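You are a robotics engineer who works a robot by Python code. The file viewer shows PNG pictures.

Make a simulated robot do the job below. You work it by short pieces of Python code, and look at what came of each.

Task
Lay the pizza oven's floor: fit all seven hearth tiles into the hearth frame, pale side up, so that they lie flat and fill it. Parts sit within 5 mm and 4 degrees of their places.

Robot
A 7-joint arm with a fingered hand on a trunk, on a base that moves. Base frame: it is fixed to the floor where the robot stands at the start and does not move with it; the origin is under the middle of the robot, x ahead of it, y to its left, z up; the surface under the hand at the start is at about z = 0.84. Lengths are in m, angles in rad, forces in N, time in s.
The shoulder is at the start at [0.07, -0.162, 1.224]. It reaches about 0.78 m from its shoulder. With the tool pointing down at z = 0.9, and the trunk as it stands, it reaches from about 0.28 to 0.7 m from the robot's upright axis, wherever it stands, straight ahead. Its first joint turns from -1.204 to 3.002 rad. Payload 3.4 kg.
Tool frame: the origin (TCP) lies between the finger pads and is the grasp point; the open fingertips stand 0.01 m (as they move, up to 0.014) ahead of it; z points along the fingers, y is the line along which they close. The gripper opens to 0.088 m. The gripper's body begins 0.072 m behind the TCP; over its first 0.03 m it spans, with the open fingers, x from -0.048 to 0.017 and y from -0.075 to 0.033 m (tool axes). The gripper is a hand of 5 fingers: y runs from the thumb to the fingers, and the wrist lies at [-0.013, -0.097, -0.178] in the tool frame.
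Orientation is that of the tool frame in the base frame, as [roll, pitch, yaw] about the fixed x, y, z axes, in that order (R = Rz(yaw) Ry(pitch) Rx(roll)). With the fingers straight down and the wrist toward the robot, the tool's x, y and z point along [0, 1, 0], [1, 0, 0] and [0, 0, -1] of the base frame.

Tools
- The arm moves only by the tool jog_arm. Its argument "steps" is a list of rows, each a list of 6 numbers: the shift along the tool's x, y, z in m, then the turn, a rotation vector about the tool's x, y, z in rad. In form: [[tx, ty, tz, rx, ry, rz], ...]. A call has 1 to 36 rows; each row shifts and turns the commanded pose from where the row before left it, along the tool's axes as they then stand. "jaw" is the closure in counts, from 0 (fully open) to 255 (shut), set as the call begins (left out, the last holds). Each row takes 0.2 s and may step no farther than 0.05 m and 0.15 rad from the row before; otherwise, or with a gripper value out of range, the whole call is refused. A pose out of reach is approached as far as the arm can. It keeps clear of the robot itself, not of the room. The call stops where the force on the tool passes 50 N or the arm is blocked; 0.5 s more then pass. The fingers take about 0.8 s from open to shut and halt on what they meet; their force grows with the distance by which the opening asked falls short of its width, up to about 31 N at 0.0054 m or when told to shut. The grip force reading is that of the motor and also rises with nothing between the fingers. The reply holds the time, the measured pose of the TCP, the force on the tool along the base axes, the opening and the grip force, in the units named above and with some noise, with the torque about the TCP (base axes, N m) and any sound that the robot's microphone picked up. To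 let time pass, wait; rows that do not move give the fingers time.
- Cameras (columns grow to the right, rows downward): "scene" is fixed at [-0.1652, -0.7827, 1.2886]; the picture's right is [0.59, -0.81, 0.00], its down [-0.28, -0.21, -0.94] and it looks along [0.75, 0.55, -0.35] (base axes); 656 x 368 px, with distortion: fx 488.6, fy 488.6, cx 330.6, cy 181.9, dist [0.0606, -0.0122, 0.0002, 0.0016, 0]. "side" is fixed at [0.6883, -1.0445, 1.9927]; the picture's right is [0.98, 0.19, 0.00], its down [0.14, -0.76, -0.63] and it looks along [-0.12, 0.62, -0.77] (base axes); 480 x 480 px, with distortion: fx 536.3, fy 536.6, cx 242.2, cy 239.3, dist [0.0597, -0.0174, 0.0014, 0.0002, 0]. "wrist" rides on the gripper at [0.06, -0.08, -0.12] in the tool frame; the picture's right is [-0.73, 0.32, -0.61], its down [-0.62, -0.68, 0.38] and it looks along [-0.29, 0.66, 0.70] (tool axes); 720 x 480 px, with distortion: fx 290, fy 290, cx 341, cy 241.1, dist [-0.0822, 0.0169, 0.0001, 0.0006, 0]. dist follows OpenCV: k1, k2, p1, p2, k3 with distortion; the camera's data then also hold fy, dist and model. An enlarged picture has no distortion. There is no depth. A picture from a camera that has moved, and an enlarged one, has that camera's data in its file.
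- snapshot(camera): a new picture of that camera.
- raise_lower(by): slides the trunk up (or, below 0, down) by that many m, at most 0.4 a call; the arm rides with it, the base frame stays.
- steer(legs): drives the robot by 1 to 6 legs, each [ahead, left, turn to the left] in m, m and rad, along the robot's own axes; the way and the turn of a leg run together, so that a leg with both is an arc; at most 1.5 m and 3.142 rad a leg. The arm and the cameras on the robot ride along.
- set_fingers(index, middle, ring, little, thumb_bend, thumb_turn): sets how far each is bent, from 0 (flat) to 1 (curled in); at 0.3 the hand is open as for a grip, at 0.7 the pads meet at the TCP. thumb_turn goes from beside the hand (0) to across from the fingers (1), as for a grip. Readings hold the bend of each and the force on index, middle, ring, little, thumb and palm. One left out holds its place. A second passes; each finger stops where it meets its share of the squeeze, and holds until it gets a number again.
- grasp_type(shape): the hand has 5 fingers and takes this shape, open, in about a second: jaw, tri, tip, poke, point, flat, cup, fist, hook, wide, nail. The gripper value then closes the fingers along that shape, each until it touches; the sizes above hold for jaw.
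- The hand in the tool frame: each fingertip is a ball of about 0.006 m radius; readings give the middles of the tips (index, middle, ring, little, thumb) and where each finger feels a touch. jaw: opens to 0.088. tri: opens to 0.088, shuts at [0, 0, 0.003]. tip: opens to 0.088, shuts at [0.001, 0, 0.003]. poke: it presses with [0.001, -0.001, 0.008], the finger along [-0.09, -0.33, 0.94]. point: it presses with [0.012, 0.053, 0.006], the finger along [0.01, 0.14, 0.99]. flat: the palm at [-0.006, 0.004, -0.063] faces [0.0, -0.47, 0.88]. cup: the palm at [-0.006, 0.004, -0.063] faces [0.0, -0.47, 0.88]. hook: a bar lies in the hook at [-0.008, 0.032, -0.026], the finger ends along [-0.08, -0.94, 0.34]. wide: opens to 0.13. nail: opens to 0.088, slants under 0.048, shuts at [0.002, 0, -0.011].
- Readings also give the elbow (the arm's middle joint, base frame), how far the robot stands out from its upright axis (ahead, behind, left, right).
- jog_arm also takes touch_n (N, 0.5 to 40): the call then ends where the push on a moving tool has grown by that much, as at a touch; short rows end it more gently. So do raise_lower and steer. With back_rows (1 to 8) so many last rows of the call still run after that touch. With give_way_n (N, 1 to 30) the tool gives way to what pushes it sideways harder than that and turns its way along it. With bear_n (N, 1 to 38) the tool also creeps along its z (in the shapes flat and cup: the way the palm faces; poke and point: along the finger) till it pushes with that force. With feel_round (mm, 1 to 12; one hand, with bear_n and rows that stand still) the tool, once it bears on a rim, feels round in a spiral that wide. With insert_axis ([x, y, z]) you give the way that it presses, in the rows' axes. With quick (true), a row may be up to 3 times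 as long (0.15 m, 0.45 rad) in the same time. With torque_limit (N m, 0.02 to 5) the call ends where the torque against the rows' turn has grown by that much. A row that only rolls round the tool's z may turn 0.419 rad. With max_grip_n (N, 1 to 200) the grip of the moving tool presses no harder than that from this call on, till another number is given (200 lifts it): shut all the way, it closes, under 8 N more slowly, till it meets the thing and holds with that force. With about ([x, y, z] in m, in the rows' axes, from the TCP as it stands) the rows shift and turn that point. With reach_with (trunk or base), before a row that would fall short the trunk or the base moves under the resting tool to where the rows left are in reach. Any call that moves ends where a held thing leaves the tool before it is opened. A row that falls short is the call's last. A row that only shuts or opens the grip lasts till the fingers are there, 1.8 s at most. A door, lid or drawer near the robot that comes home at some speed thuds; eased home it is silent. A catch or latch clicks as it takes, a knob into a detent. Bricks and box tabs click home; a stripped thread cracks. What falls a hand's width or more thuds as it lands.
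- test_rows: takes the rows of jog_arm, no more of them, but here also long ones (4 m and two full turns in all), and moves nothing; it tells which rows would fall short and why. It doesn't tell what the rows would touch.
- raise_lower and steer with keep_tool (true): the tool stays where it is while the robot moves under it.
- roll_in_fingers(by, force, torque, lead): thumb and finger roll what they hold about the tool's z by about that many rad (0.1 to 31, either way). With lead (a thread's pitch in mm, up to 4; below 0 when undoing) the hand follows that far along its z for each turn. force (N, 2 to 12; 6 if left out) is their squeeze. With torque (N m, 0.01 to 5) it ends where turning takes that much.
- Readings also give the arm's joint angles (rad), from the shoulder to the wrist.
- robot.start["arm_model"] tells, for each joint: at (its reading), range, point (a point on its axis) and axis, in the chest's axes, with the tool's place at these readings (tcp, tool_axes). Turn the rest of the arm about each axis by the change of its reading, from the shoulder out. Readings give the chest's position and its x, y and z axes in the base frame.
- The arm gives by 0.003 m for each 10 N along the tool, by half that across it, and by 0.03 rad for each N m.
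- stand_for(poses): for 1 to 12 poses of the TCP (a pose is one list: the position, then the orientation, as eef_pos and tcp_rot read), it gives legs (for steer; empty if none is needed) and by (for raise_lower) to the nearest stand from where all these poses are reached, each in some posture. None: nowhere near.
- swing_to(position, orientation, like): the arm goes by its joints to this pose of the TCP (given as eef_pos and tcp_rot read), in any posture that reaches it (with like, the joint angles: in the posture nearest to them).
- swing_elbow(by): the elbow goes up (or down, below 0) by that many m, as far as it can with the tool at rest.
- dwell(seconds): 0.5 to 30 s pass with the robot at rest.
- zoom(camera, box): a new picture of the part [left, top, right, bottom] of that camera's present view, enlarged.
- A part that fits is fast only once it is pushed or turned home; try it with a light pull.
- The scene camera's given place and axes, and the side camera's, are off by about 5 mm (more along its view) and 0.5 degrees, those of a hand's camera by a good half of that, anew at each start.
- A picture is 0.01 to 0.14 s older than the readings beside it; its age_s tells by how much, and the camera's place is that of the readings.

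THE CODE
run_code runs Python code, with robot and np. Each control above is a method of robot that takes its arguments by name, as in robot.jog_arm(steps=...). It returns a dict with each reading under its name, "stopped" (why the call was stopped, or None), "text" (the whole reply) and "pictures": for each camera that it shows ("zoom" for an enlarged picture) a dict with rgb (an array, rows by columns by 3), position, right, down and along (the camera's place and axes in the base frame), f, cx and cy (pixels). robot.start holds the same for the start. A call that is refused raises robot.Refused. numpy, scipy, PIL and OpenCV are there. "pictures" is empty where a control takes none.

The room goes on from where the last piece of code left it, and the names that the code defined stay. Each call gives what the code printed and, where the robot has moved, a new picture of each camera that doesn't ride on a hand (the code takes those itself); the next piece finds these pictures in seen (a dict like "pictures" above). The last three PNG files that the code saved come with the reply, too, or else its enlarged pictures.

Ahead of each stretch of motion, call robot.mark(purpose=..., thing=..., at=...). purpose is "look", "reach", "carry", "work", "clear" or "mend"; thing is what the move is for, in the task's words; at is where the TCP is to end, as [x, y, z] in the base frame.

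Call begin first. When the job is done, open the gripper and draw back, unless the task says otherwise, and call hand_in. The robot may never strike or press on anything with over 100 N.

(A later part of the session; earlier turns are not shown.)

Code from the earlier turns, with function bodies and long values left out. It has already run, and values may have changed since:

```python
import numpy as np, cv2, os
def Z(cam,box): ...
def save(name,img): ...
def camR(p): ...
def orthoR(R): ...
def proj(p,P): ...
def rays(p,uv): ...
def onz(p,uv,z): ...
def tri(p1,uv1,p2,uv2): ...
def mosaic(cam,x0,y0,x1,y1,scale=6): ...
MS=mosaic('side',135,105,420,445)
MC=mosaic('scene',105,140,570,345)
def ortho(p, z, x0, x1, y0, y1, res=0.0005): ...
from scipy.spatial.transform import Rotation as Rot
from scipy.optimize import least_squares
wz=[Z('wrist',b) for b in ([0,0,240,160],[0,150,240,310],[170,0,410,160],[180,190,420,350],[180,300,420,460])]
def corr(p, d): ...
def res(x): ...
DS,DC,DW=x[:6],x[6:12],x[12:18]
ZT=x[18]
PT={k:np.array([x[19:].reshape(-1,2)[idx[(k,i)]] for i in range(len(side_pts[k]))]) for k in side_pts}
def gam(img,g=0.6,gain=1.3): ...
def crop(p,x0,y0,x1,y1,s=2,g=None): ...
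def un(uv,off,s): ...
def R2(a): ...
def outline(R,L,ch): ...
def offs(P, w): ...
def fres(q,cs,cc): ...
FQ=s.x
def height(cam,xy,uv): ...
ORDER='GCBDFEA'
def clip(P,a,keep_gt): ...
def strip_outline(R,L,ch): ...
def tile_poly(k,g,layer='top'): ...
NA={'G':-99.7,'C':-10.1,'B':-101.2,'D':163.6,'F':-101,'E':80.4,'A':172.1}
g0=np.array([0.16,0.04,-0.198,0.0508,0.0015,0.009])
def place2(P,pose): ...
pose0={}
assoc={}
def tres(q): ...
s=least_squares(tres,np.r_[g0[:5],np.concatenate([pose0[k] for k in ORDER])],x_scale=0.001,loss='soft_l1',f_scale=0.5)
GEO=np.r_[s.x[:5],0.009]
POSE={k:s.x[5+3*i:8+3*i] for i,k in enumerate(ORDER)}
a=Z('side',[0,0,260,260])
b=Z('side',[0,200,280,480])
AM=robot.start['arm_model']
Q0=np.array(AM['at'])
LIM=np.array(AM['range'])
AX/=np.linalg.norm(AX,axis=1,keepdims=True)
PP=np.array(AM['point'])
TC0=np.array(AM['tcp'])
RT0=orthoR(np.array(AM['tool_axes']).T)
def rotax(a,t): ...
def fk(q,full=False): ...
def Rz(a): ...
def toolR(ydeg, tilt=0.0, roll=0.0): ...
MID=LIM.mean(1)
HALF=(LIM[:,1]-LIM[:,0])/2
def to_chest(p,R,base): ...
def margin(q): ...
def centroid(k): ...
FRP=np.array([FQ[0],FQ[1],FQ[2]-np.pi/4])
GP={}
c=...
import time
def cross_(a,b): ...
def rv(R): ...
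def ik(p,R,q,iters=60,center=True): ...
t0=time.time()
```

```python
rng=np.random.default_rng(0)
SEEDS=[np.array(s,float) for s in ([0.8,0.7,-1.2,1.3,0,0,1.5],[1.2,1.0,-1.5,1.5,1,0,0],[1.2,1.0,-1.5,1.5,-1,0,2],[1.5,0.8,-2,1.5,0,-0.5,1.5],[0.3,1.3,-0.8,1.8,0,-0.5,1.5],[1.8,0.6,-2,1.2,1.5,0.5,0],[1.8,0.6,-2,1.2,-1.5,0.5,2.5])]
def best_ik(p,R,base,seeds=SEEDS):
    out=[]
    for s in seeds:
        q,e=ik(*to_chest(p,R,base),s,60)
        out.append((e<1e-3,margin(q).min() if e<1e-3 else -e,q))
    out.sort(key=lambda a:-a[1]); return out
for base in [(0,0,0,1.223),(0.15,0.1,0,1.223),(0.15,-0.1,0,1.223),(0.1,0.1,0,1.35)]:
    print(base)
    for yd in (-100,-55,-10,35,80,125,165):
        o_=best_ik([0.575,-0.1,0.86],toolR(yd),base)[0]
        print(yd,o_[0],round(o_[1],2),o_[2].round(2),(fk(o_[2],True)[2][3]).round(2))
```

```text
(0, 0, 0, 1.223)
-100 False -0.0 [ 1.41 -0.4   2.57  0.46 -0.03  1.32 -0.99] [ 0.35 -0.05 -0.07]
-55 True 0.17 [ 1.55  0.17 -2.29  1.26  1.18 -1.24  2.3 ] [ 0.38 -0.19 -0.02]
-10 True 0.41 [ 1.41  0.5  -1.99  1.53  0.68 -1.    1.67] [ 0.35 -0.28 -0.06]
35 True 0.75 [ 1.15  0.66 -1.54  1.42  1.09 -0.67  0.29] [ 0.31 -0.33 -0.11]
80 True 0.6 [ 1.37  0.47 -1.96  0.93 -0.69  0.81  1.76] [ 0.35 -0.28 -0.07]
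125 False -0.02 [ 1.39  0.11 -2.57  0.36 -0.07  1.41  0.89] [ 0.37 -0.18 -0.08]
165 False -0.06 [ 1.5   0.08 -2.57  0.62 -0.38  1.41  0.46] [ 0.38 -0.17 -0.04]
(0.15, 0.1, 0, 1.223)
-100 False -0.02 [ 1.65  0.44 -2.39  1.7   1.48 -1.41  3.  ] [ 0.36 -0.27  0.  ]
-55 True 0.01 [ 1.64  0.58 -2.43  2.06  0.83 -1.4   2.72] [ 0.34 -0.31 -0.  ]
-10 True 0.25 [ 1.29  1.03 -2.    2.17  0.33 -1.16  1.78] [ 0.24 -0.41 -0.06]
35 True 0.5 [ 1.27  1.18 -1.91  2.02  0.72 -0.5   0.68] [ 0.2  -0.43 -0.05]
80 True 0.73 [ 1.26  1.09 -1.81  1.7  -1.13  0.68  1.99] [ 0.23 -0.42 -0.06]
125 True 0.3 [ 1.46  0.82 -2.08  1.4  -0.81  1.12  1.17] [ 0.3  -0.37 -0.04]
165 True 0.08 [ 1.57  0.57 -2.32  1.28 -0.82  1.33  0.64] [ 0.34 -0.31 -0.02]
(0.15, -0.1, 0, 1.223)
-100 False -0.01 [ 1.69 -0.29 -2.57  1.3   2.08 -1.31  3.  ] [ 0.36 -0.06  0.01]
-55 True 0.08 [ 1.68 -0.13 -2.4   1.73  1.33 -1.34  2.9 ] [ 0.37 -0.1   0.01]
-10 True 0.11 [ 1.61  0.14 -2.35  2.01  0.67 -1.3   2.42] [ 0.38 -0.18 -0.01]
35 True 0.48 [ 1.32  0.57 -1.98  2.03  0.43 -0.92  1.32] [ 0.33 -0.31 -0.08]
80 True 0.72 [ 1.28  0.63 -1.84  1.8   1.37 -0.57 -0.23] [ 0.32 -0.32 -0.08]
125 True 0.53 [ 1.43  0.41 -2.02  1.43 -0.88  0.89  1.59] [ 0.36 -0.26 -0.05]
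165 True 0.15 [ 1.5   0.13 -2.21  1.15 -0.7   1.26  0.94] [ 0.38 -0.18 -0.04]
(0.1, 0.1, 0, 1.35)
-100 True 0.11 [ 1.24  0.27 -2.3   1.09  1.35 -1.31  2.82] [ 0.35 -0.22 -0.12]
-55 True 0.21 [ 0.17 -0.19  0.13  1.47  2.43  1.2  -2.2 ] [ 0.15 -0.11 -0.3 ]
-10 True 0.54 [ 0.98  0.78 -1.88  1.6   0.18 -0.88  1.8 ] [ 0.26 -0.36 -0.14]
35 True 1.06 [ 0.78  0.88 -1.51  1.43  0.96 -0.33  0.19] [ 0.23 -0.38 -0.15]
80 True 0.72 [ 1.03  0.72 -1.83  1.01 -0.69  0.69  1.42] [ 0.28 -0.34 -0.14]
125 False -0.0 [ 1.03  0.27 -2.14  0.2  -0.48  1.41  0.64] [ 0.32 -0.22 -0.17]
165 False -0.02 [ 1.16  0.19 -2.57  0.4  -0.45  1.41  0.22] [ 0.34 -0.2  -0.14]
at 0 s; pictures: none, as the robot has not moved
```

```python
cs,cc=corr(MS,DS),corr(MC,DC)
TL=onz(cs,[(713,10)],0.84)[0]; TR=onz(corr(robot.start['pictures']['side'],DS),[(95,382)],0.84)[0]
print(TL,TR,np.degrees(np.arctan2(*(TL-TR)[[1,0]])), onz(corr(robot.start['pictures']['side'],DS),[(441,149),(377,479),(97,393),(45,478)],0.84))
TH=np.radians(-9.83); UE=np.array([np.cos(TH),np.sin(TH)]); VE=np.array([-UE[1],UE[0]])
print('edge u',TL[:2]@UE,TR[:2]@UE,'v',TL[:2]@VE,TR[:2]@VE)
# batched IK
def fkb(Q):
    N=len(Q); R=np.tile(np.eye(3),(N,1,1)); t=np.zeros((N,3)); pts=[];axs=[]
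    for i in range(7):
        p=R@PP[i]+t; a=R@AX[i]; pts.append(p); axs.append(a)
        Ri=Rot.from_rotvec(a*(Q[:,i]-Q0[i])[:,None]).as_matrix(); R=Ri@R; t=np.einsum('nij,nj->ni',Ri,t-p)+p
    return R@TC0+t,R@RT0,np.stack(pts,1),np.stack(axs,1)
def ikb(P,R,Q,iters=50):
    Q=Q.copy(); lo,hi=LIM[:,0],LIM[:,1]
    for it in range(iters):
        pp,RR,pts,axs=fkb(Q)
        e=np.c_[P-pp,0.3*Rot.from_matrix(R@RR.transpose(0,2,1)).as_rotvec()]
        J=np.concatenate([cross_(axs,pp[:,None]-pts),0.3*axs],2).transpose(0,2,1)
        A=J@J.transpose(0,2,1)+(2e-5+0.02*(e*e).sum(1))[:,None,None]*np.eye(6)
        Jp=J.transpose(0,2,1)@np.linalg.inv(A); dq=np.einsum('nij,nj->ni',Jp,e)
        if it<iters-6:
            m=np.minimum(Q-lo,hi-Q); u=np.sign(Q-MID)*np.exp(-m/0.2); dn=-0.3*(u-np.einsum('nij,nj->ni',Jp@J,u)); dq+=np.clip(dn,-0.08,0.08)
        dq*=np.minimum(1,0.3/np.maximum(np.abs(dq).max(1),1e-9))[:,None]
        Q=np.clip(Q+dq,lo,hi)
    pp,RR,pts,_=fkb(Q); err=np.linalg.norm(np.c_[P-pp,0.3*Rot.from_matrix(R@RR.transpose(0,2,1)).as_rotvec()],axis=1)
    return Q,err,pts
BASES=np.array([(*(UE*u+VE*v),np.radians(h),z) for u in (0.0,0.08,0.15) for v in np.arange(-0.3,0.26,0.075) for h in (-55,-40,-25,-10,10,30) for z in (1.2,1.28,1.36)])
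def score(p,R):
    Rb=Rot.from_euler('z',BASES[:,2:3]).as_matrix(); P=np.einsum('nji,nj->ni',Rb,np.array(p)-BASES[:,[0,1,3]]); RR=Rb.transpose(0,2,1)@R
    Q,err,pts=ikb(P,RR,np.tile([1.0,0.8,-1.6,1.5,0.3,-0.4,1.2],(len(P),1)))
    m=np.minimum(Q-LIM[:,0],LIM[:,1]-Q); m[:,3]=np.minimum(m[:,3],Q[:,3]-0.3)
    return np.where(err<1e-3,m.min(1),-err),Q
t0=time.time(); SC={}
for k in ORDER:
    for sg in (1,-1):
        a=score(np.r_[place2(GP[k],POSE[k]),0.86],toolR(np.degrees(POSE[k][2])+(0 if sg>0 else 180)))
        b=score(np.r_[place2(GP[k],FRP),0.87],toolR(np.degrees(FRP[2])+(0 if sg>0 else 180),-10*sg))
        SC[k,sg]=(a,b); m=np.minimum(a[0],b[0]); i=m.argmax()
        print(k,sg,'pick best',a[0].max().round(2),'place best',b[0].max().round(2),'both',m[i].round(2),BASES[i,:2].round(2),np.degrees(BASES[i,2]).round(),BASES[i,3],(m>0.2).sum())
print(time.time()-t0)
print(toolR(0,-10))
```

```text
[0.4428 0.4664 0.84  ] [ 0.2619 -0.594   0.84  ] 80.32357971319517 [[ 1.065   0.3552  0.84  ]
 [ 0.8936 -0.6841  0.84  ]
 [ 0.2756 -0.6178  0.84  ]
 [ 0.2371 -0.8037  0.84  ]]
edge u 0.3566224099720435 0.3595059042591976 v 0.53515874484004 -0.5405800606814422
G 1 pick best 0.74 place best 0.24 both 0.03 [0.17 0.12] 10.0 1.28 0
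G -1 pick best 0.84 place best 0.67 both 0.48 [ 0.11 -0.25] 30.0 1.36 12
C 1 pick best 0.8 place best 0.28 both 0.11 [0.17 0.12] 30.0 1.36 0
C -1 pick best -0.13 place best 0.68 both -0.13 [0.16 0.05] 30.0 1.28 0
B 1 pick best 0.03 place best 0.29 both -0.04 [0.12 0.21] 30.0 1.36 0
B -1 pick best 0.62 place best 0.7 both 0.57 [0.12 0.21] 30.0 1.36 34
D 1 pick best -0.12 place best 0.32 both -0.12 [ 0.1  -0.32] 30.0 1.28 0
D -1 pick best 0.85 place best 0.71 both 0.54 [ 0.13 -0.1 ] 30.0 1.28 22
F 1 pick best 0.74 place best 0.42 both 0.22 [0.16 0.05] -10.0 1.36 2
F -1 pick best 0.87 place best 0.7 both 0.57 [ 0.12 -0.17] 30.0 1.28 42
E 1 pick best 0.92 place best 0.6 both 0.18 [ 0.15 -0.03] 10.0 1.36 0
E -1 pick best 0.75 place best 0.65 both 0.4 [0.17 0.12] 10.0 1.36 19
A 1 pick best 0.55 place best 0.65 both 0.49 [0.12 0.21] 30.0 1.36 21
A -1 pick best 0.27 place best 0.57 both 0.17 [0.17 0.12] 30.0 1.36 0
10.939172506332397
[[ 0.      0.9848  0.1736]
 [ 1.      0.      0.    ]
 [ 0.      0.1736 -0.9848]]
at 0 s; pictures: none, as the robot has not moved
```

```python
BASES=np.array([(*(UE*u+VE*v),np.radians(h),z) for u in (0.08,0.15,0.21) for v in np.arange(-0.225,0.24,0.075) for h in (-45,-30,-15,0,15,30,45) for z in (1.25,1.33,1.40)])
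def score(p,R):
    Rb=Rot.from_euler('z',BASES[:,2:3]).as_matrix(); P=np.einsum('nji,nj->ni',Rb,np.array(p)-BASES[:,[0,1,3]]); RR=Rb.transpose(0,2,1)@R
    best=np.full(len(P),-9.); QB=np.zeros((len(P),7))
    for sd in ([1.0,0.8,-1.6,1.5,0.3,-0.4,1.2],[1.3,0.5,-2,1.4,1.0,-1.1,2.3],[1.3,0.6,-2,1.3,-0.8,1.0,1.2]):
        Q,err,pts=ikb(P,RR,np.tile(sd,(len(P),1)),45)
        m=np.minimum(Q-LIM[:,0],LIM[:,1]-Q); m[:,3]=np.minimum(m[:,3],Q[:,3]-0.35)
        sc=np.where(err<1e-3,m.min(1),-err); u=sc>best+0.02; best[u]=sc[u]; QB[u]=Q[u]
    return best,QB
t0=time.time(); SC={}
for k in ORDER:
    for sg in (1,-1):
        a=score(np.r_[place2(GP[k],POSE[k]),0.86],toolR(np.degrees(POSE[k][2])+(0 if sg>0 else 180),-3*sg))
        b=score(np.r_[place2(GP[k],FRP),0.865],toolR(np.degrees(FRP[2])+(0 if sg>0 else 180),7*sg))
        SC[k,sg]=(a,b); m=np.minimum(a[0],b[0]); i=m.argmax()
        print(k,sg,'pick best',a[0].max().round(2),'place best',b[0].max().round(2),'both',m[i].round(2),BASES[i,:2].round(2),np.degrees(BASES[i,2]).round(),BASES[i,3],(m>0.2).sum())
print(time.time()-t0)
dxy=np.linalg.norm(BASES[:,None,:2]-BASES[None,:,:2],axis=2); dh=np.abs(BASES[:,None,2]-BASES[None,:,2]); dz=np.abs(BASES[:,None,3]-BASES[None,:,3])
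TR_=dxy+0.3*dh+0.15*((dxy+dh)>1e-6)+dz+0.15*(dz>0)
def pen(m,th=0.3): return np.where(m<0.12,100,np.maximum(0,th-m)*2)
def plan(allowed):
    cost=np.linalg.norm(BASES[:,:2],axis=1)+0.3*np.abs(BASES[:,2]); paths=[[] for _ in BASES]
    for k in ORDER:
        res_=[]
        for sg in allowed[k]:
            a,b=SC[k,sg]
            c1=cost[:,None]+(TR_ if k!='G' else np.where(np.eye(len(BASES)),0,100)); i1=c1.argmin(0); c1=c1.min(0)+pen(a[0])
            c2=c1[:,None]+TR_; i2=c2.argmin(0); c2=c2.min(0)+pen(b[0])
            res_.append((c2,[paths[i1[i2[j]]]+[(k,sg,i2[j],j)] for j in range(len(BASES))]))
        w=np.argmin([r[0] for r in res_],0); cost=np.min([r[0] for r in res_],0); paths=[res_[w[j]][1][j] for j in range(len(BASES))]
    j=cost.argmin(); print('cost',cost[j])
    for k,sg,i,j2 in paths[j]:
        f=lambda i:(BASES[i,:2].round(2),np.degrees(BASES[i,2]).round(),BASES[i,3])
        print(k,sg,*f(i),SC[k,sg][0][0][i].round(2),SC[k,sg][0][1][i].round(1),'|',*f(j2),SC[k,sg][1][0][j2].round(2),SC[k,sg][1][1][j2].round(1))
plan({'G':(1,-1),'C':(1,-1),'B':(1,-1),'D':(-1,),'F':(1,-1),'E':(1,),'A':(-1,)})
plan({'G':(1,),'C':(1,),'B':(1,),'D':(-1,),'F':(1,),'E':(1,),'A':(-1,)})
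plan({k:(1,-1) for k in ORDER})
```

```text
G 1 pick best 0.71 place best 0.24 both 0.2 [ 0.05 -0.16] 45.0 1.4 1
G -1 pick best 0.83 place best 0.95 both 0.64 [ 0.11 -0.25] 30.0 1.33 40
C 1 pick best 0.9 place best 0.27 both 0.15 [ 0.18 -0.18] 30.0 1.25 0
C -1 pick best -0.06 place best 0.93 both -0.06 [0.23 0.11] 45.0 1.25 0
B 1 pick best 0.18 place best 0.35 both 0.17 [0.19 0.2 ] 45.0 1.4 0
B -1 pick best 0.99 place best 0.97 both 0.8 [0.23 0.11] 45.0 1.4 112
D 1 pick best -0.1 place best 0.48 both -0.1 [ 0.19 -0.11] 45.0 1.25 0
D -1 pick best 0.97 place best 0.96 both 0.74 [ 0.12 -0.17] 45.0 1.25 56
F 1 pick best 0.73 place best 0.61 both 0.36 [ 0.07 -0.09] 45.0 1.4 61
F -1 pick best 1.05 place best 0.85 both 0.75 [ 0.18 -0.18] 30.0 1.4 76
E 1 pick best 1.04 place best 0.78 both 0.37 [ 0.04 -0.24] 45.0 1.4 37
E -1 pick best 0.76 place best 0.75 both 0.48 [ 0.19 -0.11] 45.0 1.4 46
A 1 pick best 0.65 place best 0.79 both 0.56 [0.19 0.2 ] 30.0 1.4 79
A -1 pick best 0.31 place best 0.62 both 0.12 [ 0.13 -0.1 ] 45.0 1.33 0
30.758919715881348
cost 1.8870223571747125
G -1 [ 0.19 -0.11] 15.0 1.25 0.39 [ 0.7  1.6 -1.9  1.2 -0.2  1.   0.7] | [ 0.19 -0.11] 15.0 1.25 0.47 [ 1.3  0.4 -2.1  1.9 -1.4  0.4  2.4]
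C 1 [ 0.19 -0.11] 15.0 1.25 0.46 [ 1.2  0.3 -1.6  0.8  0.6 -1.   1.4] | [ 0.19 -0.11] 15.0 1.25 0.13 [ 1.6 -0.2 -2.4  1.9 -1.7  1.3  0.2]
B -1 [ 0.19 -0.11] 15.0 1.25 0.23 [ 1.2 -0.2 -1.8  0.6  1.7 -0.6 -0.4] | [ 0.19 -0.11] 15.0 1.25 0.61 [ 1.2  0.7 -2.   1.8 -1.2  0.6  1.9]
D -1 [ 0.19 -0.11] 15.0 1.25 0.8 [ 1.1  1.2 -1.6  1.3  0.9 -0.6  1.1] | [ 0.19 -0.11] 15.0 1.25 0.65 [ 1.2  0.8 -1.9  1.8 -1.1  0.7  1.7]
F -1 [ 0.19 -0.11] 15.0 1.25 0.67 [ 0.9  1.7 -1.9  1.5 -0.4  0.7  1. ] | [ 0.19 -0.11] 15.0 1.25 0.61 [ 1.2  0.9 -1.9  1.7 -0.9  0.8  1.5]
E 1 [ 0.19 -0.11] 15.0 1.25 0.7 [ 0.9  1.6 -1.9  1.8 -0.5  0.6  1.1] | [ 0.13 -0.1 ] 45.0 1.4 0.33 [ 0.9  1.  -2.1  1.6 -2.4  1.1 -0.2]
A -1 [ 0.13 -0.1 ] 45.0 1.4 0.18 [ 0.9 -0.2 -1.9  0.5  0.7 -1.2  2.2] | [ 0.19 -0.11] 45.0 1.4 0.4 [ 0.5  1.1 -1.8  0.9 -0.1  1.   0.5]
cost 3.268939582520665
G 1 [ 0.07 -0.09] 30.0 1.4 0.38 [ 0.2  1.1 -1.4  0.7  1.1 -0.8  2.3] | [ 0.07 -0.09] 30.0 1.4 0.17 [ 1.1  0.1 -2.3  1.2 -2.   1.2 -0.2]
C 1 [0.22 0.04] 30.0 1.4 0.43 [ 0.7  0.7 -1.3  0.8  0.3 -0.5  1.6] | [0.12 0.21] 45.0 1.4 0.27 [-0.6  1.1 -0.5  1.8  0.2 -1.1  2.7]
B 1 [0.19 0.2 ] 45.0 1.4 0.17 [ 1.   0.6 -2.2  0.9 -1.5  1.2 -0.1] | [0.19 0.2 ] 45.0 1.4 0.25 [-0.9  1.  -0.3  1.9  0.1 -1.1  2.7]
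D -1 [ 0.18 -0.18] 45.0 1.4 0.47 [ 0.3  1.2 -1.4  0.8  0.3 -0.2  2.1] | [ 0.13 -0.1 ] 45.0 1.4 0.74 [ 0.7  1.1 -1.8  1.3 -0.2  0.6  0.7]
F 1 [ 0.13 -0.1 ] 45.0 1.4 0.68 [ 0.3  1.3 -1.9  1.3 -2.1  0.7  0. ] | [ 0.13 -0.1 ] 45.0 1.4 0.24 [ 1.   0.9 -2.2  1.7 -2.4  1.2 -0.1]
E 1 [ 0.13 -0.1 ] 45.0 1.4 0.3 [-0.3  1.1 -1.4  0.7  0.7  1.1  0.3] | [ 0.13 -0.1 ] 45.0 1.4 0.33 [ 0.9  1.  -2.1  1.6 -2.4  1.1 -0.2]
A -1 [ 0.13 -0.1 ] 45.0 1.4 0.18 [ 0.9 -0.2 -1.9  0.5  0.7 -1.2  2.2] | [ 0.19 -0.11] 45.0 1.4 0.4 [ 0.5  1.1 -1.8  0.9 -0.1  1.   0.5]
cost 1.1814919410695555
G -1 [ 0.19 -0.11] 15.0 1.25 0.39 [ 0.7  1.6 -1.9  1.2 -0.2  1.   0.7] | [ 0.19 -0.11] 15.0 1.25 0.47 [ 1.3  0.4 -2.1  1.9 -1.4  0.4  2.4]
C 1 [ 0.19 -0.11] 15.0 1.25 0.46 [ 1.2  0.3 -1.6  0.8  0.6 -1.   1.4] | [ 0.19 -0.11] 15.0 1.25 0.13 [ 1.6 -0.2 -2.4  1.9 -1.7  1.3  0.2]
B -1 [ 0.19 -0.11] 15.0 1.25 0.23 [ 1.2 -0.2 -1.8  0.6  1.7 -0.6 -0.4] | [ 0.19 -0.11] 15.0 1.25 0.61 [ 1.2  0.7 -2.   1.8 -1.2  0.6  1.9]
D -1 [ 0.19 -0.11] 15.0 1.25 0.8 [ 1.1  1.2 -1.6  1.3  0.9 -0.6  1.1] | [ 0.19 -0.11] 15.0 1.25 0.65 [ 1.2  0.8 -1.9  1.8 -1.1  0.7  1.7]
F -1 [ 0.19 -0.11] 15.0 1.25 0.67 [ 0.9  1.7 -1.9  1.5 -0.4  0.7  1. ] | [ 0.15 -0.03] 45.0 1.25 0.55 [ 0.9  1.6 -1.9  1.6 -0.5  0.9  0.9]
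E -1 [ 0.15 -0.03] 45.0 1.25 0.59 [ 0.6  1.9 -2.   1.9 -2.2  0.8 -0.1] | [ 0.15 -0.03] 45.0 1.25 0.36 [ 0.9  1.6 -1.9  1.4 -0.4  1.1  0.8]
A 1 [ 0.15 -0.03] 45.0 1.25 0.46 [ 1.4  0.4 -2.   1.3 -0.8  1.   1.4] | [ 0.15 -0.03] 45.0 1.25 0.3 [ 0.5  1.7 -1.4  2.   0.7 -1.1  2.5]
at 0 s; pictures: none, as the robot has not moved
```

```python
def rpy2R(r): return Rot.from_euler('xyz',r).as_matrix()
def R2rpy(R): return Rot.from_matrix(R).as_euler('xyz')
def pose6(p,R): return [float(v) for v in np.r_[p,R2rpy(R)]]
def rows_from(p0,R0,poses):
    rows=[]; p,R=np.array(p0,float),R0
    for p1,R1 in poses:
        rows.append([float(v) for v in np.r_[R.T@(np.array(p1)-p),rv(R.T@R1)]]); p,R=np.array(p1,float),R1
    return rows
def pick_pose(k,sg,z=0.86,tilt=0): return np.r_[place2(GP[k],POSE[k]),z],toolR(np.degrees(POSE[k][2])+(0 if sg>0 else 180),tilt*sg)
def place_pose(k,sg,z=0.87,tilt=8): return np.r_[place2(GP[k],FRP),z],toolR(np.degrees(FRP[2])+(0 if sg>0 else 180),tilt*sg)
for nm,ps in {'G-':[pick_pose('G',-1),place_pose('G',-1)],'G+':[pick_pose('G',1),place_pose('G',1)],'C+':[pick_pose('C',1),place_pose('C',1)],'B-':[pick_pose('B',-1),place_pose('B',-1)],'D-':[pick_pose('D',-1),place_pose('D',-1)],'E+':[pick_pose('E',1),place_pose('E',1)],'A-':[pick_pose('A',-1),place_pose('A',-1)],
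  'all':[f(k,sg) for k,sg in (('G',-1),('C',1),('B',-1),('D',-1),('F',-1),('E',1)) for f in (pick_pose,place_pose)]}.items():
    r=robot.stand_for(poses=[pose6(*p) for p in ps]); print(nm,{k:v for k,v in r.items() if k not in('pictures',)})
p0=np.array(robot.start['eef_pos']); R0=rpy2R(robot.start['tcp_rot'])
r=robot.test_rows(steps=rows_from(p0,R0,[pick_pose('G',-1,0.95),pick_pose('G',-1)])); print(r)
r=robot.test_rows(steps=rows_from(p0,R0,[pick_pose('G',1,0.95),pick_pose('G',1)])); print(r)
```

```text
G- {'stopped': None, 'text': 'legs: [[0.225, -0.15, 0.0]]\nby: 0.0', 'legs': [[0.225, -0.15, 0.0]], 'by': 0.0}
G+ {'stopped': None, 'text': 'legs: [[0.075, -0.075, 0.0]]\nby: -0.1', 'legs': [[0.075, -0.075, 0.0]], 'by': -0.1}
C+ {'stopped': None, 'text': 'legs: [[0.3, -0.075, 0.0], [0.0, 0.0, 0.262]]\nby: 0.0', 'legs': [[0.3, -0.075, 0.0], [0.0, 0.0, 0.262]], 'by': 0.0}
B- {'stopped': None, 'text': 'legs: [[0.225, 0.15, 0.0]]\nby: 0.0', 'legs': [[0.225, 0.15, 0.0]], 'by': 0.0}
D- {'stopped': None, 'text': 'legs: [[0.225, -0.075, 0.0]]\nby: -0.1', 'legs': [[0.225, -0.075, 0.0]], 'by': -0.1}
E+ {'stopped': None, 'text': 'legs: [[0.15, -0.075, 0.0]]\nby: 0.0', 'legs': [[0.15, -0.075, 0.0]], 'by': 0.0}
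A- {'stopped': None, 'text': 'legs: [[0.15, -0.075, 0.0], [0.0, 0.0, 0.524]]\nby: -0.2', 'legs': [[0.15, -0.075, 0.0], [0.0, 0.0, 0.524]], 'by': -0.2}
all {'stopped': None, 'text': 'legs: [[0.225, -0.15, 0.0], [0.0, 0.0, 0.524]]\nby: -0.1', 'legs': [[0.225, -0.15, 0.0], [0.0, 0.0, 0.524]], 'by': -0.1}
{'stopped': None, 'text': 'would fall short: row 1, 2 (row 1: joint 1 at its end (1 is at the shoulder); short by 0.095 m and 0.489 rad; no clear posture reaches the last pose from here; it does with the base 0.141 m ahead and -0.141 to the left; with reach_with the robot looks for a place from which the rows are in reach)\nfingertips at the last pose, as now bent (base frame): [[0.508, -0.527, 0.858], [0.522, -0.528, 0.857], [0.536, -0.53, 0.86], [0.548, -0.535, 0.876], [0.496, -0.625, 0.859]]', 'would fall short': 'row 1, 2 (row 1: joint 1 at its end (1 is at the shoulder); short by 0.095 m and 0.489 rad; no clear posture reaches the last pose from here; it does with the base 0.141 m ahead and -0.141 to the left; with reach_with the robot looks for a place from which the rows are in reach)', 'fingertips at the last pose, as now bent (base frame)': [[0.508, -0.527, 0.858], [0.522, -0.528, 0.857], [0.536, -0.53, 0.86], [0.548, -0.535, 0.876], [0.496, -0.625, 0.859]], 'pictures': {}}
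{'stopped': None, 'text': 'would fall short: row 1, 2 (row 1: joint 1 at its end (1 is at the shoulder); short by 0.022 m and 0.14 rad; another posture of the arm reaches the last pose; with reach_with the robot looks for a place from which the rows are in reach)\nfingertips at the last pose, as now bent (base frame): [[0.501, -0.625, 0.858], [0.487, -0.624, 0.857], [0.474, -0.621, 0.86], [0.461, -0.617, 0.876], [0.513, -0.526, 0.859]]', 'would fall short': 'row 1, 2 (row 1: joint 1 at its end (1 is at the shoulder); short by 0.022 m and 0.14 rad; another posture of the arm reaches the last pose; with reach_with the robot looks for a place from which the rows are in reach)', 'fingertips at the last pose, as now bent (base frame)': [[0.501, -0.625, 0.858], [0.487, -0.624, 0.857], [0.474, -0.621, 0.86], [0.461, -0.617, 0.876], [0.513, -0.526, 0.859]], 'pictures': {}}
at 0 s; pictures: scene, side
```

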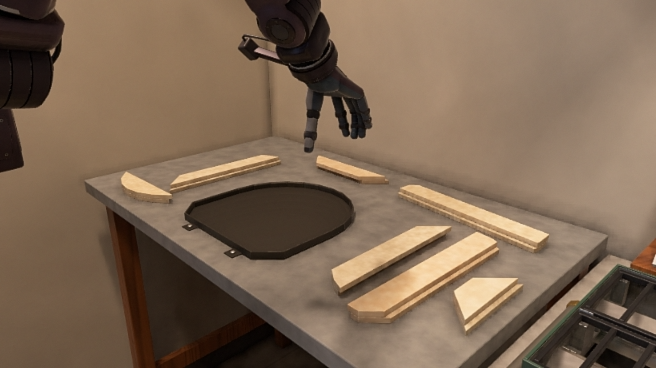

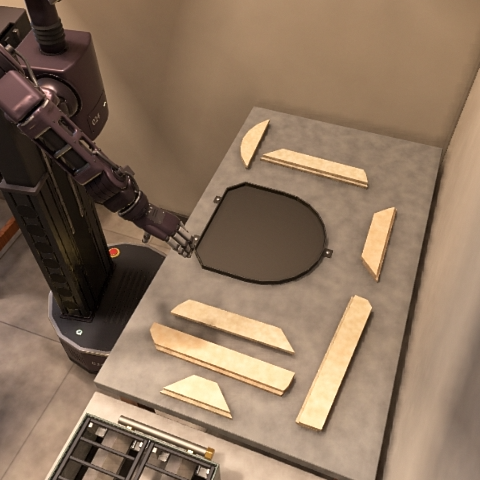

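```python
BASES=np.array([(x,y,np.radians(h),z) for x in (0.15,0.19,0.23) for y in (-0.18,-0.13,-0.08,-0.03,0.02) for h in (0,15,30,45) for z in (1.17,1.223,1.28,1.34)])
SD=np.array([[1.0,0.8,-1.6,1.5,0.3,-0.4,1.2],[1.0,0.8,-1.6,1.5,-2.3,0.6,-1.2],[1.0,0.8,-1.6,1.5,2.3,0.6,-1.2],[1.3,0.6,-2,1.3,-0.8,1.0,1.2],[1.3,0.6,-2,1.3,2.2,-1.0,-1.7]])
def path_score(k,sg,turn=None,BASES=None):
    pa,_=pick_pose(k,sg); pb,_=place_pose(k,sg)
    ya=np.degrees(POSE[k][2])+(0 if sg>0 else 180); yb=np.degrees(FRP[2])+(0 if sg>0 else 180); dy=(yb-ya+180)%360-180
    if turn: dy-=np.sign(dy)*360
    B=np.repeat(BASES,len(SD),0); Q=np.tile(SD,(len(BASES),1))
    Rb=Rot.from_euler('z',B[:,2:3]).as_matrix(); worst=np.full(len(B),9.); Qs=[]
    for n,f in enumerate(np.linspace(0,1,9)):
        p=pa+(pb-pa)*f+[0,0,0.05*(0<f<1)]; R=toolR(ya+dy*f,8*sg*f)
        Q,err,pts=ikb(np.einsum('nji,nj->ni',Rb,p-B[:,[0,1,3]]),Rb.transpose(0,2,1)@R,Q,40 if n==0 else 14)
        m=np.minimum(Q-LIM[:,0],LIM[:,1]-Q); m[:,3]=np.minimum(m[:,3],Q[:,3]-0.3)
        worst=np.minimum(worst,np.where(err<2e-3,m.min(1),-err)); Qs.append(Q)
    w=worst.reshape(len(BASES),-1); j=w.argmax(1); ii=np.arange(len(BASES))*len(SD)+j
    return w.max(1),Qs[0][ii],Qs[-1][ii]
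t0=time.time(); PS={}
for k,sg in (('G',-1),('G',1),('C',1),('B',-1),('D',-1),('F',-1),('F',1),('E',1),('A',-1)):
    PS[k,sg]=path_score(k,sg,None,BASES); m=PS[k,sg][0]; i=m.argmax(); print(k,sg,m[i].round(2),BASES[i],PS[k,sg][1][i].round(1),PS[k,sg][2][i].round(1))
print(time.time()-t0)
```

```text
G -1 0.49 [ 0.15   -0.18    0.2618  1.34  ] [ 0.6  1.3 -1.8  1.  -0.   0.9  0.6] [ 0.9  0.2 -1.7  1.2 -1.3  0.7  1.9]
G 1 0.01 [ 0.15 -0.08  0.    1.34] [ 1.1  1.1 -2.1  1.3 -2.3  1.1 -0.6] [ 1.2 -0.4 -2.3  1.4 -1.9  1.4 -0.2]
C 1 0.2 [0.19 0.02 0.   1.17] [ 1.4  0.2 -1.9  0.9 -2.1  0.9 -2. ] [ 2.  -0.1 -2.4  2.3 -1.7  1.2  0.1]
B -1 0.58 [0.15   0.02   0.5236 1.34  ] [ 1.1  0.5 -1.9  1.   2.  -0.3 -0.7] [ 0.6  1.2 -1.5  1.6  2.3 -0.8 -2. ]
D -1 0.68 [ 0.19   -0.13    0.5236  1.34  ] [ 0.6  1.2 -1.5  1.1  0.5 -0.3  1.7] [ 0.7  1.  -1.5  1.6 -1.2  0.7  1.6]
F -1 0.64 [ 0.19   -0.18    0.5236  1.34  ] [ 0.4  1.5 -1.9  1.4  0.6  0.7  0.1] [ 0.7  0.9 -1.4  1.5 -1.1  0.8  1.5]
F 1 0.2 [0.15   0.02   0.7854 1.34  ] [-0.   1.4 -1.9  1.1 -1.8  0.2 -0.3] [ 0.3  1.4 -1.4  2.  -2.7  1.2 -0.3]
E 1 0.17 [ 0.15 -0.18  0.    1.17] [ 1.4  1.3 -1.9  1.9  2.  -0.7 -1.1] [ 1.8 -0.  -2.3  1.7  1.5 -1.2  2.6]
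A -1 0.09 [ 0.15   -0.13    0.7854  1.34  ] [ 1.1 -0.3 -2.1  0.7  1.  -1.3  2.3] [ 0.7  1.2 -1.6  1.  -0.3  1.1  0.7]
25.884531259536743
at 0 s; pictures: none, as the robot has not moved
```

```python
PS['E',-1]=path_score('E',-1,True,BASES); PS['A',1]=path_score('A',1,True,BASES)
ks=list(PS); M=np.array([PS[k][0] for k in ks]).T
tot=np.minimum.reduce([PS['G',-1][0],PS['C',1][0],PS['B',-1][0],PS['D',-1][0],PS['F',-1][0]])
print(ks)
for i in np.argsort(-tot)[:15]: print(BASES[i,:2],np.degrees(BASES[i,2]).round(),BASES[i,3],M[i].round(2))
i=np.argsort(-tot)[0]
for k in ks: print(k,PS[k][1][i].round(2),PS[k][2][i].round(2))
```

```text
[('G', -1), ('G', 1), ('C', 1), ('B', -1), ('D', -1), ('F', -1), ('F', 1), ('E', 1), ('A', -1), ('E', -1), ('A', 1)]
[ 0.19 -0.08] 15.0 1.223 [ 0.16 -0.21  0.16  0.43  0.51  0.36 -0.16 -0.03 -0.14 -0.13 -0.12]
[ 0.19 -0.13] 15.0 1.223 [ 0.16 -0.2   0.15  0.21  0.5   0.44 -0.14 -0.01 -0.2  -0.12 -0.42]
[ 0.23 -0.08] 15.0 1.28 [ 0.18 -0.12  0.11  0.42  0.48  0.5  -0.09 -0.07 -0.15 -0.11 -0.14]
[ 0.15 -0.13] 30.0 1.17 [ 0.11 -0.16  0.13  0.52  0.47  0.34  0.   -0.01 -0.05 -0.07 -0.02]
[ 0.23 -0.13] 30.0 1.34 [ 0.14 -0.06  0.11  0.39  0.54  0.51 -0.02 -0.24 -0.15 -0.11 -0.06]
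[ 0.15 -0.18] 45.0 1.28 [ 0.14 -0.13  0.11  0.33  0.48  0.37 -0.1  -0.02 -0.13 -0.16 -0.05]
[ 0.19 -0.08] 15.0 1.28 [ 0.11 -0.11  0.13  0.34  0.59  0.46 -0.06 -0.16 -0.08 -0.07 -0.14]
[ 0.15 -0.13] 30.0 1.223 [ 0.1  -0.21  0.13  0.51  0.55  0.41 -0.07 -0.02 -0.22 -0.1  -0.04]
[ 0.15 -0.18] 30.0 1.17 [ 0.1  -0.2   0.14  0.26  0.45  0.42 -0.05 -0.05 -0.19 -0.21 -0.08]
[ 0.23 -0.13] 15.0 1.28 [ 0.17 -0.11  0.09  0.21  0.46  0.46 -0.08 -0.19 -0.2  -0.15 -0.24]
[ 0.19 -0.08] 15.0 1.17 [ 0.09 -0.2   0.18  0.46  0.44  0.27 -0.06 -0.02 -0.13 -0.16 -0.07]
[ 0.15 -0.13] 30.0 1.28 [ 0.13 -0.1   0.09  0.15  0.62  0.44 -0.08 -0.01 -0.07 -0.16 -0.06]
[ 0.23 -0.18] 30.0 1.28 [ 0.08 -0.12  0.14  0.41  0.35  0.34 -0.1  -0.06 -0.22 -0.18 -0.06]
[ 0.19 -0.13] 30.0 1.223 [ 0.07 -0.22  0.13  0.44  0.38  0.35 -0.09 -0.04 -0.33 -0.08 -0.03]
[ 0.19 -0.13] 15.0 1.17 [ 0.07 -0.24  0.16  0.28  0.42  0.37 -0.1  -0.03 -0.2  -0.16 -0.19]
('G', -1) [ 0.73  1.62 -1.88  0.94 -0.11  1.26  0.61] [ 0.86  0.61 -1.4   1.99 -1.69  0.94  2.38]
('G', 1) [ 0.9   1.77 -1.79  1.88 -2.31  1.17 -0.61] [ 1.72 -0.28 -2.32  1.94 -1.58  1.27  0.23]
('C', 1) [ 1.36  0.35 -1.92  0.93 -2.21  0.89 -1.7 ] [ 1.75 -0.14 -2.39  2.04 -1.68  1.24  0.22]
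('B', -1) [ 1.32  0.03 -1.86  0.98  1.65 -0.55 -0.21] [ 1.17  0.87 -1.75  1.94  1.91 -0.76 -1.2 ]
('D', -1) [ 1.36  1.24 -1.99  1.28  0.97 -0.5   1.13] [ 1.19  0.98 -1.77  1.89  2.05 -0.83 -1.41]
('F', -1) [ 1.02  1.74 -1.92  1.41 -0.41  0.94  0.95] [ 1.05  1.04 -1.55  1.77 -1.06  1.01  1.6 ]
('F', 1) [ 0.96  1.64 -1.75  2.05 -2.29  1.41 -0.42] [ 1.73  0.43 -2.48  2.2  -2.04  1.32 -0.03]
('E', 1) [ 1.21  1.74 -1.99  1.75  2.44 -0.72 -1.83] [ 1.68  0.65 -2.39  2.12  1.03 -1.38  2.86]
('A', -1) [ 1.37 -0.4  -2.15  1.17  1.11 -1.41  2.4 ] [ 1.45  0.98 -2.11  1.35 -0.59  1.12  1.1 ]
('E', -1) [ 1.29  1.42 -2.03  2.19  0.92 -1.41  2.96] [ 1.09  1.04 -1.55  1.57  2.18 -1.14 -1.71]
('A', 1) [ 1.19 -0.4  -1.85  0.4   2.16 -1.4  -1.88] [ 1.68  0.8  -2.36  2.04  0.98 -1.34  2.66]
at 0 s; pictures: none, as the robot has not moved
```

```python
a=Z('scene',[110,305,220,368]); b=Z('scene',[200,290,340,368])
save('r2.png',np.vstack([gam(a['rgb'],0.55,1.5),gam(b['rgb'],0.55,1.5)]))
def onplane(p,uv,n,d):
    r=rays(p,uv); t=(d-p['position']@n)/(r@n); P=p['position']+r*t[:,None]; return np.c_[P[:,:2]@UE,P[:,:2]@VE,P[:,2]]
sc0=corr(robot.start['pictures']['scene'],DC)
print(onplane(sc0,[(106,210),(132,367),(157,360),(260,312)],np.r_[VE,0],0.48))
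c=Z('wrist',[0,320,240,480]); d=Z('side',[80,360,200,480]); save('r1.png',np.hstack([gam(c['rgb'])[:480],gam(d['rgb'])]))
```

```text
[[0.3758 0.48   0.764 ]
 [0.3722 0.48   0.2516]
 [0.4474 0.48   0.2312]
 [0.8395 0.48   0.2091]]
at 0 s; pictures: r2.png, r1.png
```

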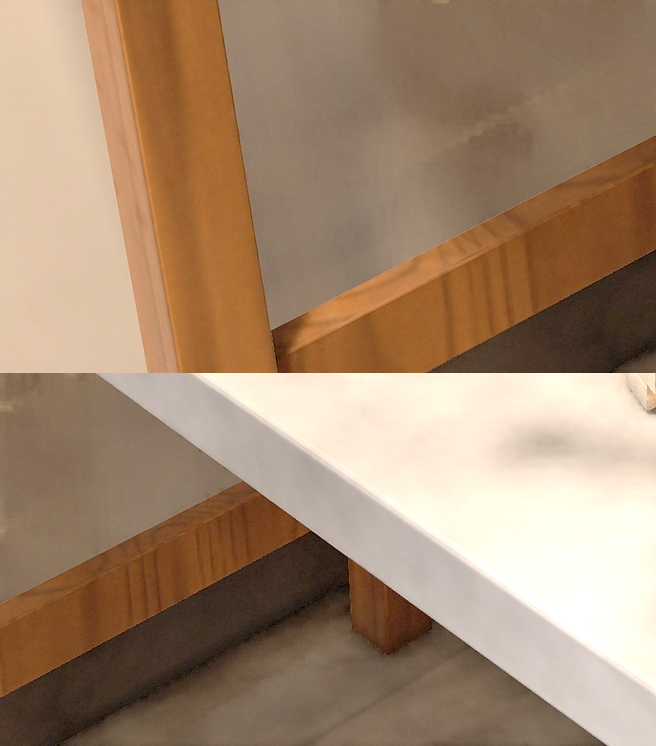

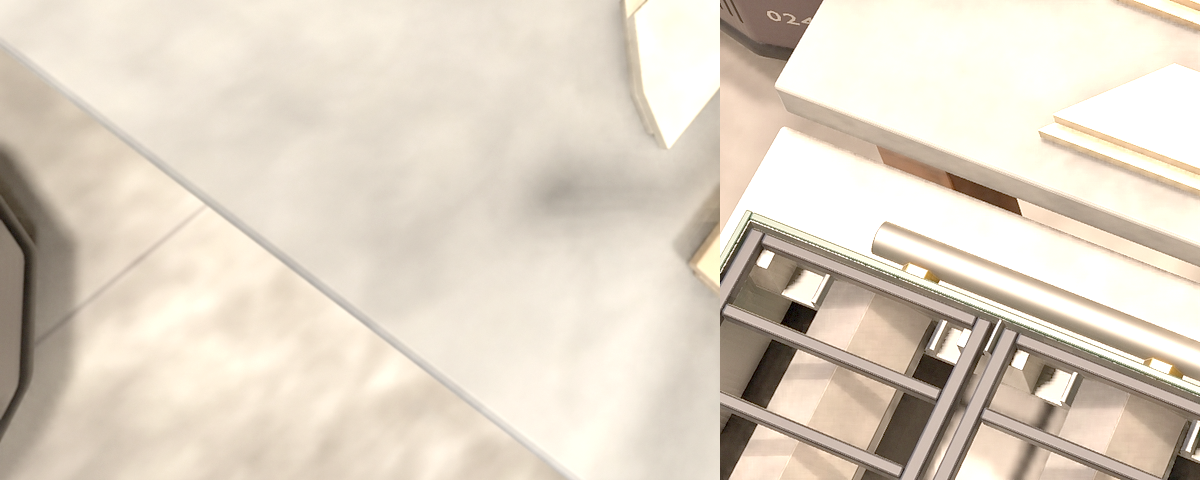

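```python
LOG=[]
def show(r,keys=('time_s','stopped','eef_pos','tcp_rot','wrist_force','ft_torque','grip_width','grip_force','finger forces','fingertips','joint angles','robot x, y, heading','chest position')):
    LOG.append(r); global LAST; LAST=r
    for k in keys: print(k,r.get(k))
    extra=[k for k in r if k not in robot.start and k!='pictures']
    for k in extra: print('*',k,r[k])
def cur(): return np.array(LAST['eef_pos']),rpy2R(LAST['tcp_rot'])
def leg_to(x,y,hdeg):
    bx,by,bh=LAST['robot x, y, heading']; t=np.radians(hdeg)-bh
    d=R2(-(bh+t/2))@(np.array([x,y])-[bx,by])/np.sinc(t/2/np.pi)
    return [float(d[0]),float(d[1]),float(t)]
LAST=robot.start
wz0=wz
pG,RG=pick_pose('G',-1,0.96)
robot.mark(purpose='reach',thing='first hearth tile (small corner piece)',at=[float(v) for v in pick_pose('G',-1,0.85)[0]])
r=robot.steer(legs=[leg_to(0.19,-0.105,15)]); show(r); print(r['text'])
```

```text
time_s 2.1
stopped None
eef_pos [0.6785, -0.3559, 1.0961]
tcp_rot [-3.139, -0.002, 1.834]
wrist_force [-0.2, -0.6, -0.5]
ft_torque [0.02, 0.01, 0.0]
grip_width 0.0876
grip_force 0.1
finger forces [0.0, 0.1, 0.0, 0.0, 0.0, 0.0]
fingertips [[0.0051, 0.0488, 0.0023], [-0.0098, 0.0504, 0.0024], [-0.023, 0.0491, -0.0001], [-0.0359, 0.0481, -0.0161], [-0.0007, -0.0504, 0.0019]]
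joint angles [-0.152, 2.562, -0.538, 2.136, 0.562, 0.07, 1.812]
robot x, y, heading [0.1886, -0.1061, 0.264]
chest position [0.1923, -0.1068, 1.2246]
time_s: 2.1
eef_pos: [0.6785, -0.3559, 1.0961]
tcp_rot: [-3.139, -0.002, 1.834]
wrist_force: [-0.2, -0.6, -0.5]
ft_torque: [0.02, 0.01, 0.0]
grip_width: 0.0876
grip_force: 0.1
shape: jaw
bend: [0.3, 0.3, 0.3, 0.3, 0.3, 0.97]
finger forces: [0.0, 0.1, 0.0, 0.0, 0.0, 0.0]
fingertips: [[0.0051, 0.0488, 0.0023], [-0.0098, 0.0504, 0.0024], [-0.023, 0.0491, -0.0001], [-0.0359, 0.0481, -0.0161], [-0.0007, -0.0504, 0.0019]]
joint angles: [-0.152, 2.562, -0.538, 2.136, 0.562, 0.07, 1.812]
elbow: [0.4086, -0.3999, 1.4656]
trunk travel left (down, up): [-0.71, 0.23]
robot x, y, heading: [0.1886, -0.1061, 0.264]
stands out: [0.469, 0.261, 0.261, 0.435]
chest position: [0.1923, -0.1068, 1.2246]
chest axes: [[0.9655, 0.2604, -0.001], [-0.2604, 0.9655, 0.0026], [0.0016, -0.0023, 1.0]]
at 2 s; pictures: scene, side
```

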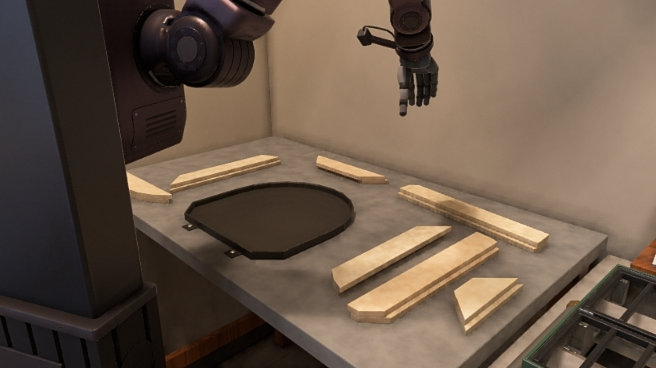

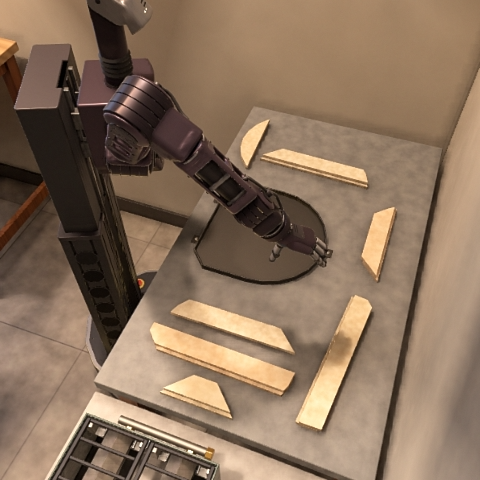

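```python
from scipy.ndimage import map_coordinates, gaussian_filter
def wrist_set(n=3):
    out=[]
    for i in range(n):
        for j in range(n):
            out.append(Z('wrist',[i*720//n,j*480//n,(i+1)*720//n,(j+1)*480//n]))
    return out
def gray(p):
    if 'g' not in p: p['g']=gaussian_filter(p['rgb'].astype(np.float32)@np.array([0.4,0.45,0.15],np.float32),0.8)
    return p['g']
def is_tile(rgb):
    rgb=rgb.astype(float); return (rgb[...,0]>150)&(rgb[...,0]-rgb[...,2]>42)
def edge_obs(pic,cam,Pa,Pb,inside,w=6,step=10,mind=3.0,trim=0.002):
    # Pa,Pb 3D ends of a top edge; inside: 3D point on the bright (top) side. returns fractions and pixel positions found
    L=np.linalg.norm(Pb-Pa)
    if L<3*trim: return np.zeros(0),np.zeros((0,2))
    if ((np.array([Pa,Pb])-cam['position'])@cam['along']).min()<0.03: return np.zeros(0),np.zeros((0,2))
    a,b,c=proj(cam,np.array([Pa,Pb,inside])); n=int(min(max(2,np.linalg.norm(b-a)/step),400))
    fr=np.linspace(trim/L,1-trim/L,n); uv=proj(cam,Pa+(Pb-Pa)*fr[:,None])
    t=(b-a)/np.linalg.norm(b-a); nn=np.array([-t[1],t[0]]); nn*=np.sign((c-a)@nn)
    H,W=pic['rgb'].shape[:2]; m=w+8
    ok=(uv[:,0]>m)&(uv[:,0]<W-m)&(uv[:,1]>m)&(uv[:,1]<H-m); fr,uv=fr[ok],uv[ok]
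    if not len(fr): return np.zeros(0),np.zeros((0,2))
    ds=np.arange(-w-1,w+1.01,0.5); G=gray(pic); prof=0
    for e in(-2,-1,0,1,2):
        pts=uv[:,None]+ds[None,:,None]*nn+e*t; prof=prof+map_coordinates(G,[pts[...,1],pts[...,0]],order=1)/5
    d=(prof[:,2:]-prof[:,:-2]); dd=ds[1:-1]; j=d[:,1:-1].argmax(1)+1; ii=np.arange(len(j))
    y0,y1,y2=d[ii,j-1],d[ii,j],d[ii,j+1]; off=dd[j]+0.5*np.clip(0.5*(y0-y2)/np.minimum(y0-2*y1+y2,-1e-6),-1,1)
    P=uv+off[:,None]*nn; Pi=(P+4*nn).round().astype(int)
    ok=(y1>mind)&(np.abs(off)<w-0.6)&is_tile(pic['rgb'][Pi[:,1].clip(0,H-1),Pi[:,0].clip(0,W-1)])
    return fr[ok],P[ok]
def line_res(cam,Pa,Pb,uv):
    a,b=proj(cam,np.array([Pa,Pb])); t=(b-a)/np.linalg.norm(b-a); return (uv-a)@np.array([-t[1],t[0]])
def draw(pic,cam,polys,col=(0,255,0),img=None):
    img=pic['rgb'].copy() if img is None else img
    for P in polys:
        if ((P-cam['position'])@cam['along']).min()<0.03: continue
        cv2.polylines(img,[np.clip(proj(cam,P)*16,-1e6,1e6).round().astype(np.int32)],True,col,1,cv2.LINE_AA,4)
    return img
def top3(k,pose,z): P=place2(tile_poly(k,GEO),pose); return np.c_[P,np.full(len(P),z)]
w1=robot.snapshot(camera='wrist')['pictures']['wrist']; WS1=wrist_set()
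save('w1.png',draw(w1,corr(w1,DW),[top3(k,POSE[k],ZT) for k in ORDER]))
```

```text
at 2 s; pictures: w1.png
```

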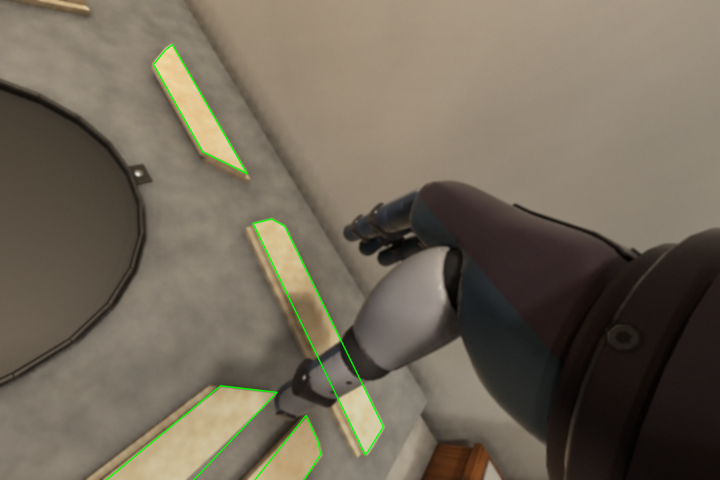

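```python
def base_now(): return (LAST['chest position'][0],LAST['chest position'][1],LAST['robot x, y, heading'][2],LAST['chest position'][2])
def to_world(p,base): return Rz(base[2])@p+[base[0],base[1],base[3]]
def jpath(q0,q1,n=9):
    b=base_now()
    for f in np.linspace(0,1,n):
        p,R,pts,_=fk(q0+(q1-q0)*f,True); print(round(f,2),to_world(p,b).round(3),'elbow',to_world(pts[3],b).round(2),'z',(Rz(b[2])@R)[:,2].round(2))
qn=np.array(LAST['joint angles'])
pG,RG=pick_pose('G',-1,0.93)
for sd in ([0.73,1.62,-1.88,0.94,-0.11,1.26,0.61],[-0.3,1.7,-0.8,1.2,0,1,0.6],[0.7,1.3,-1.7,1.2,0,1,0.6]):
    q,e=ik(*to_chest(pG,RG,base_now()),np.array(sd),200); print(q.round(2),e,margin(q).min())
    jpath(qn,q,5)
p0,R0=cur()
r=robot.test_rows(steps=rows_from(p0,R0,[(pG,RG),pick_pose('G',-1,0.85),pick_pose('G',-1,0.93),place_pose('G',-1,0.93,0),place_pose('G',-1,0.855,4)])); print(r['text'])
```

```text
[ 0.22  1.87 -1.38  1.3  -0.06  1.16  0.65] 9.111792826722713e-12 0.25422313874367264
0.0 [ 0.678 -0.355  1.1  ] elbow [ 0.41 -0.4   1.47] z [ 0. -0. -1.]
0.25 [ 0.672 -0.433  1.085] elbow [ 0.39 -0.45  1.44] z [ 0.05 -0.04 -1.  ]
0.5 [ 0.636 -0.503  1.044] elbow [ 0.38 -0.49  1.39] z [ 0.07 -0.07 -1.  ]
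0.75 [ 0.577 -0.552  0.987] elbow [ 0.37 -0.52  1.34] z [ 0.05 -0.06 -1.  ]
1.0 [ 0.505 -0.576  0.93 ] elbow [ 0.37 -0.54  1.29] z [ 0. -0. -1.]
[ 0.14  1.88 -1.34  1.3  -0.01  1.16  0.62] 3.3589957932388063e-12 0.25519285879190723
0.0 [ 0.678 -0.355  1.1  ] elbow [ 0.41 -0.4   1.47] z [ 0. -0. -1.]
0.25 [ 0.672 -0.431  1.081] elbow [ 0.4  -0.45  1.44] z [ 0.04 -0.04 -1.  ]
0.5 [ 0.637 -0.5    1.04 ] elbow [ 0.39 -0.49  1.39] z [ 0.06 -0.07 -1.  ]
0.75 [ 0.578 -0.55   0.985] elbow [ 0.38 -0.52  1.35] z [ 0.04 -0.06 -1.  ]
1.0 [ 0.505 -0.576  0.93 ] elbow [ 0.38 -0.54  1.29] z [ 0. -0. -1.]
[ 0.22  1.87 -1.38  1.3  -0.06  1.16  0.65] 8.771537341906965e-12 0.2542404520879047
0.0 [ 0.678 -0.355  1.1  ] elbow [ 0.41 -0.4   1.47] z [ 0. -0. -1.]
0.25 [ 0.672 -0.433  1.085] elbow [ 0.39 -0.45  1.44] z [ 0.05 -0.04 -1.  ]
0.5 [ 0.636 -0.503  1.044] elbow [ 0.38 -0.49  1.39] z [ 0.07 -0.07 -1.  ]
0.75 [ 0.577 -0.552  0.987] elbow [ 0.37 -0.52  1.34] z [ 0.05 -0.06 -1.  ]
1.0 [ 0.505 -0.576  0.93 ] elbow [ 0.37 -0.54  1.29] z [ 0. -0. -1.]
every row is in reach
fingertips at the last pose, as now bent (base frame): [[0.444, 0.08, 0.857], [0.455, 0.089, 0.857], [0.466, 0.097, 0.86], [0.478, 0.102, 0.875], [0.505, 0.002, 0.852]]
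at 2 s; pictures: scene, side
```

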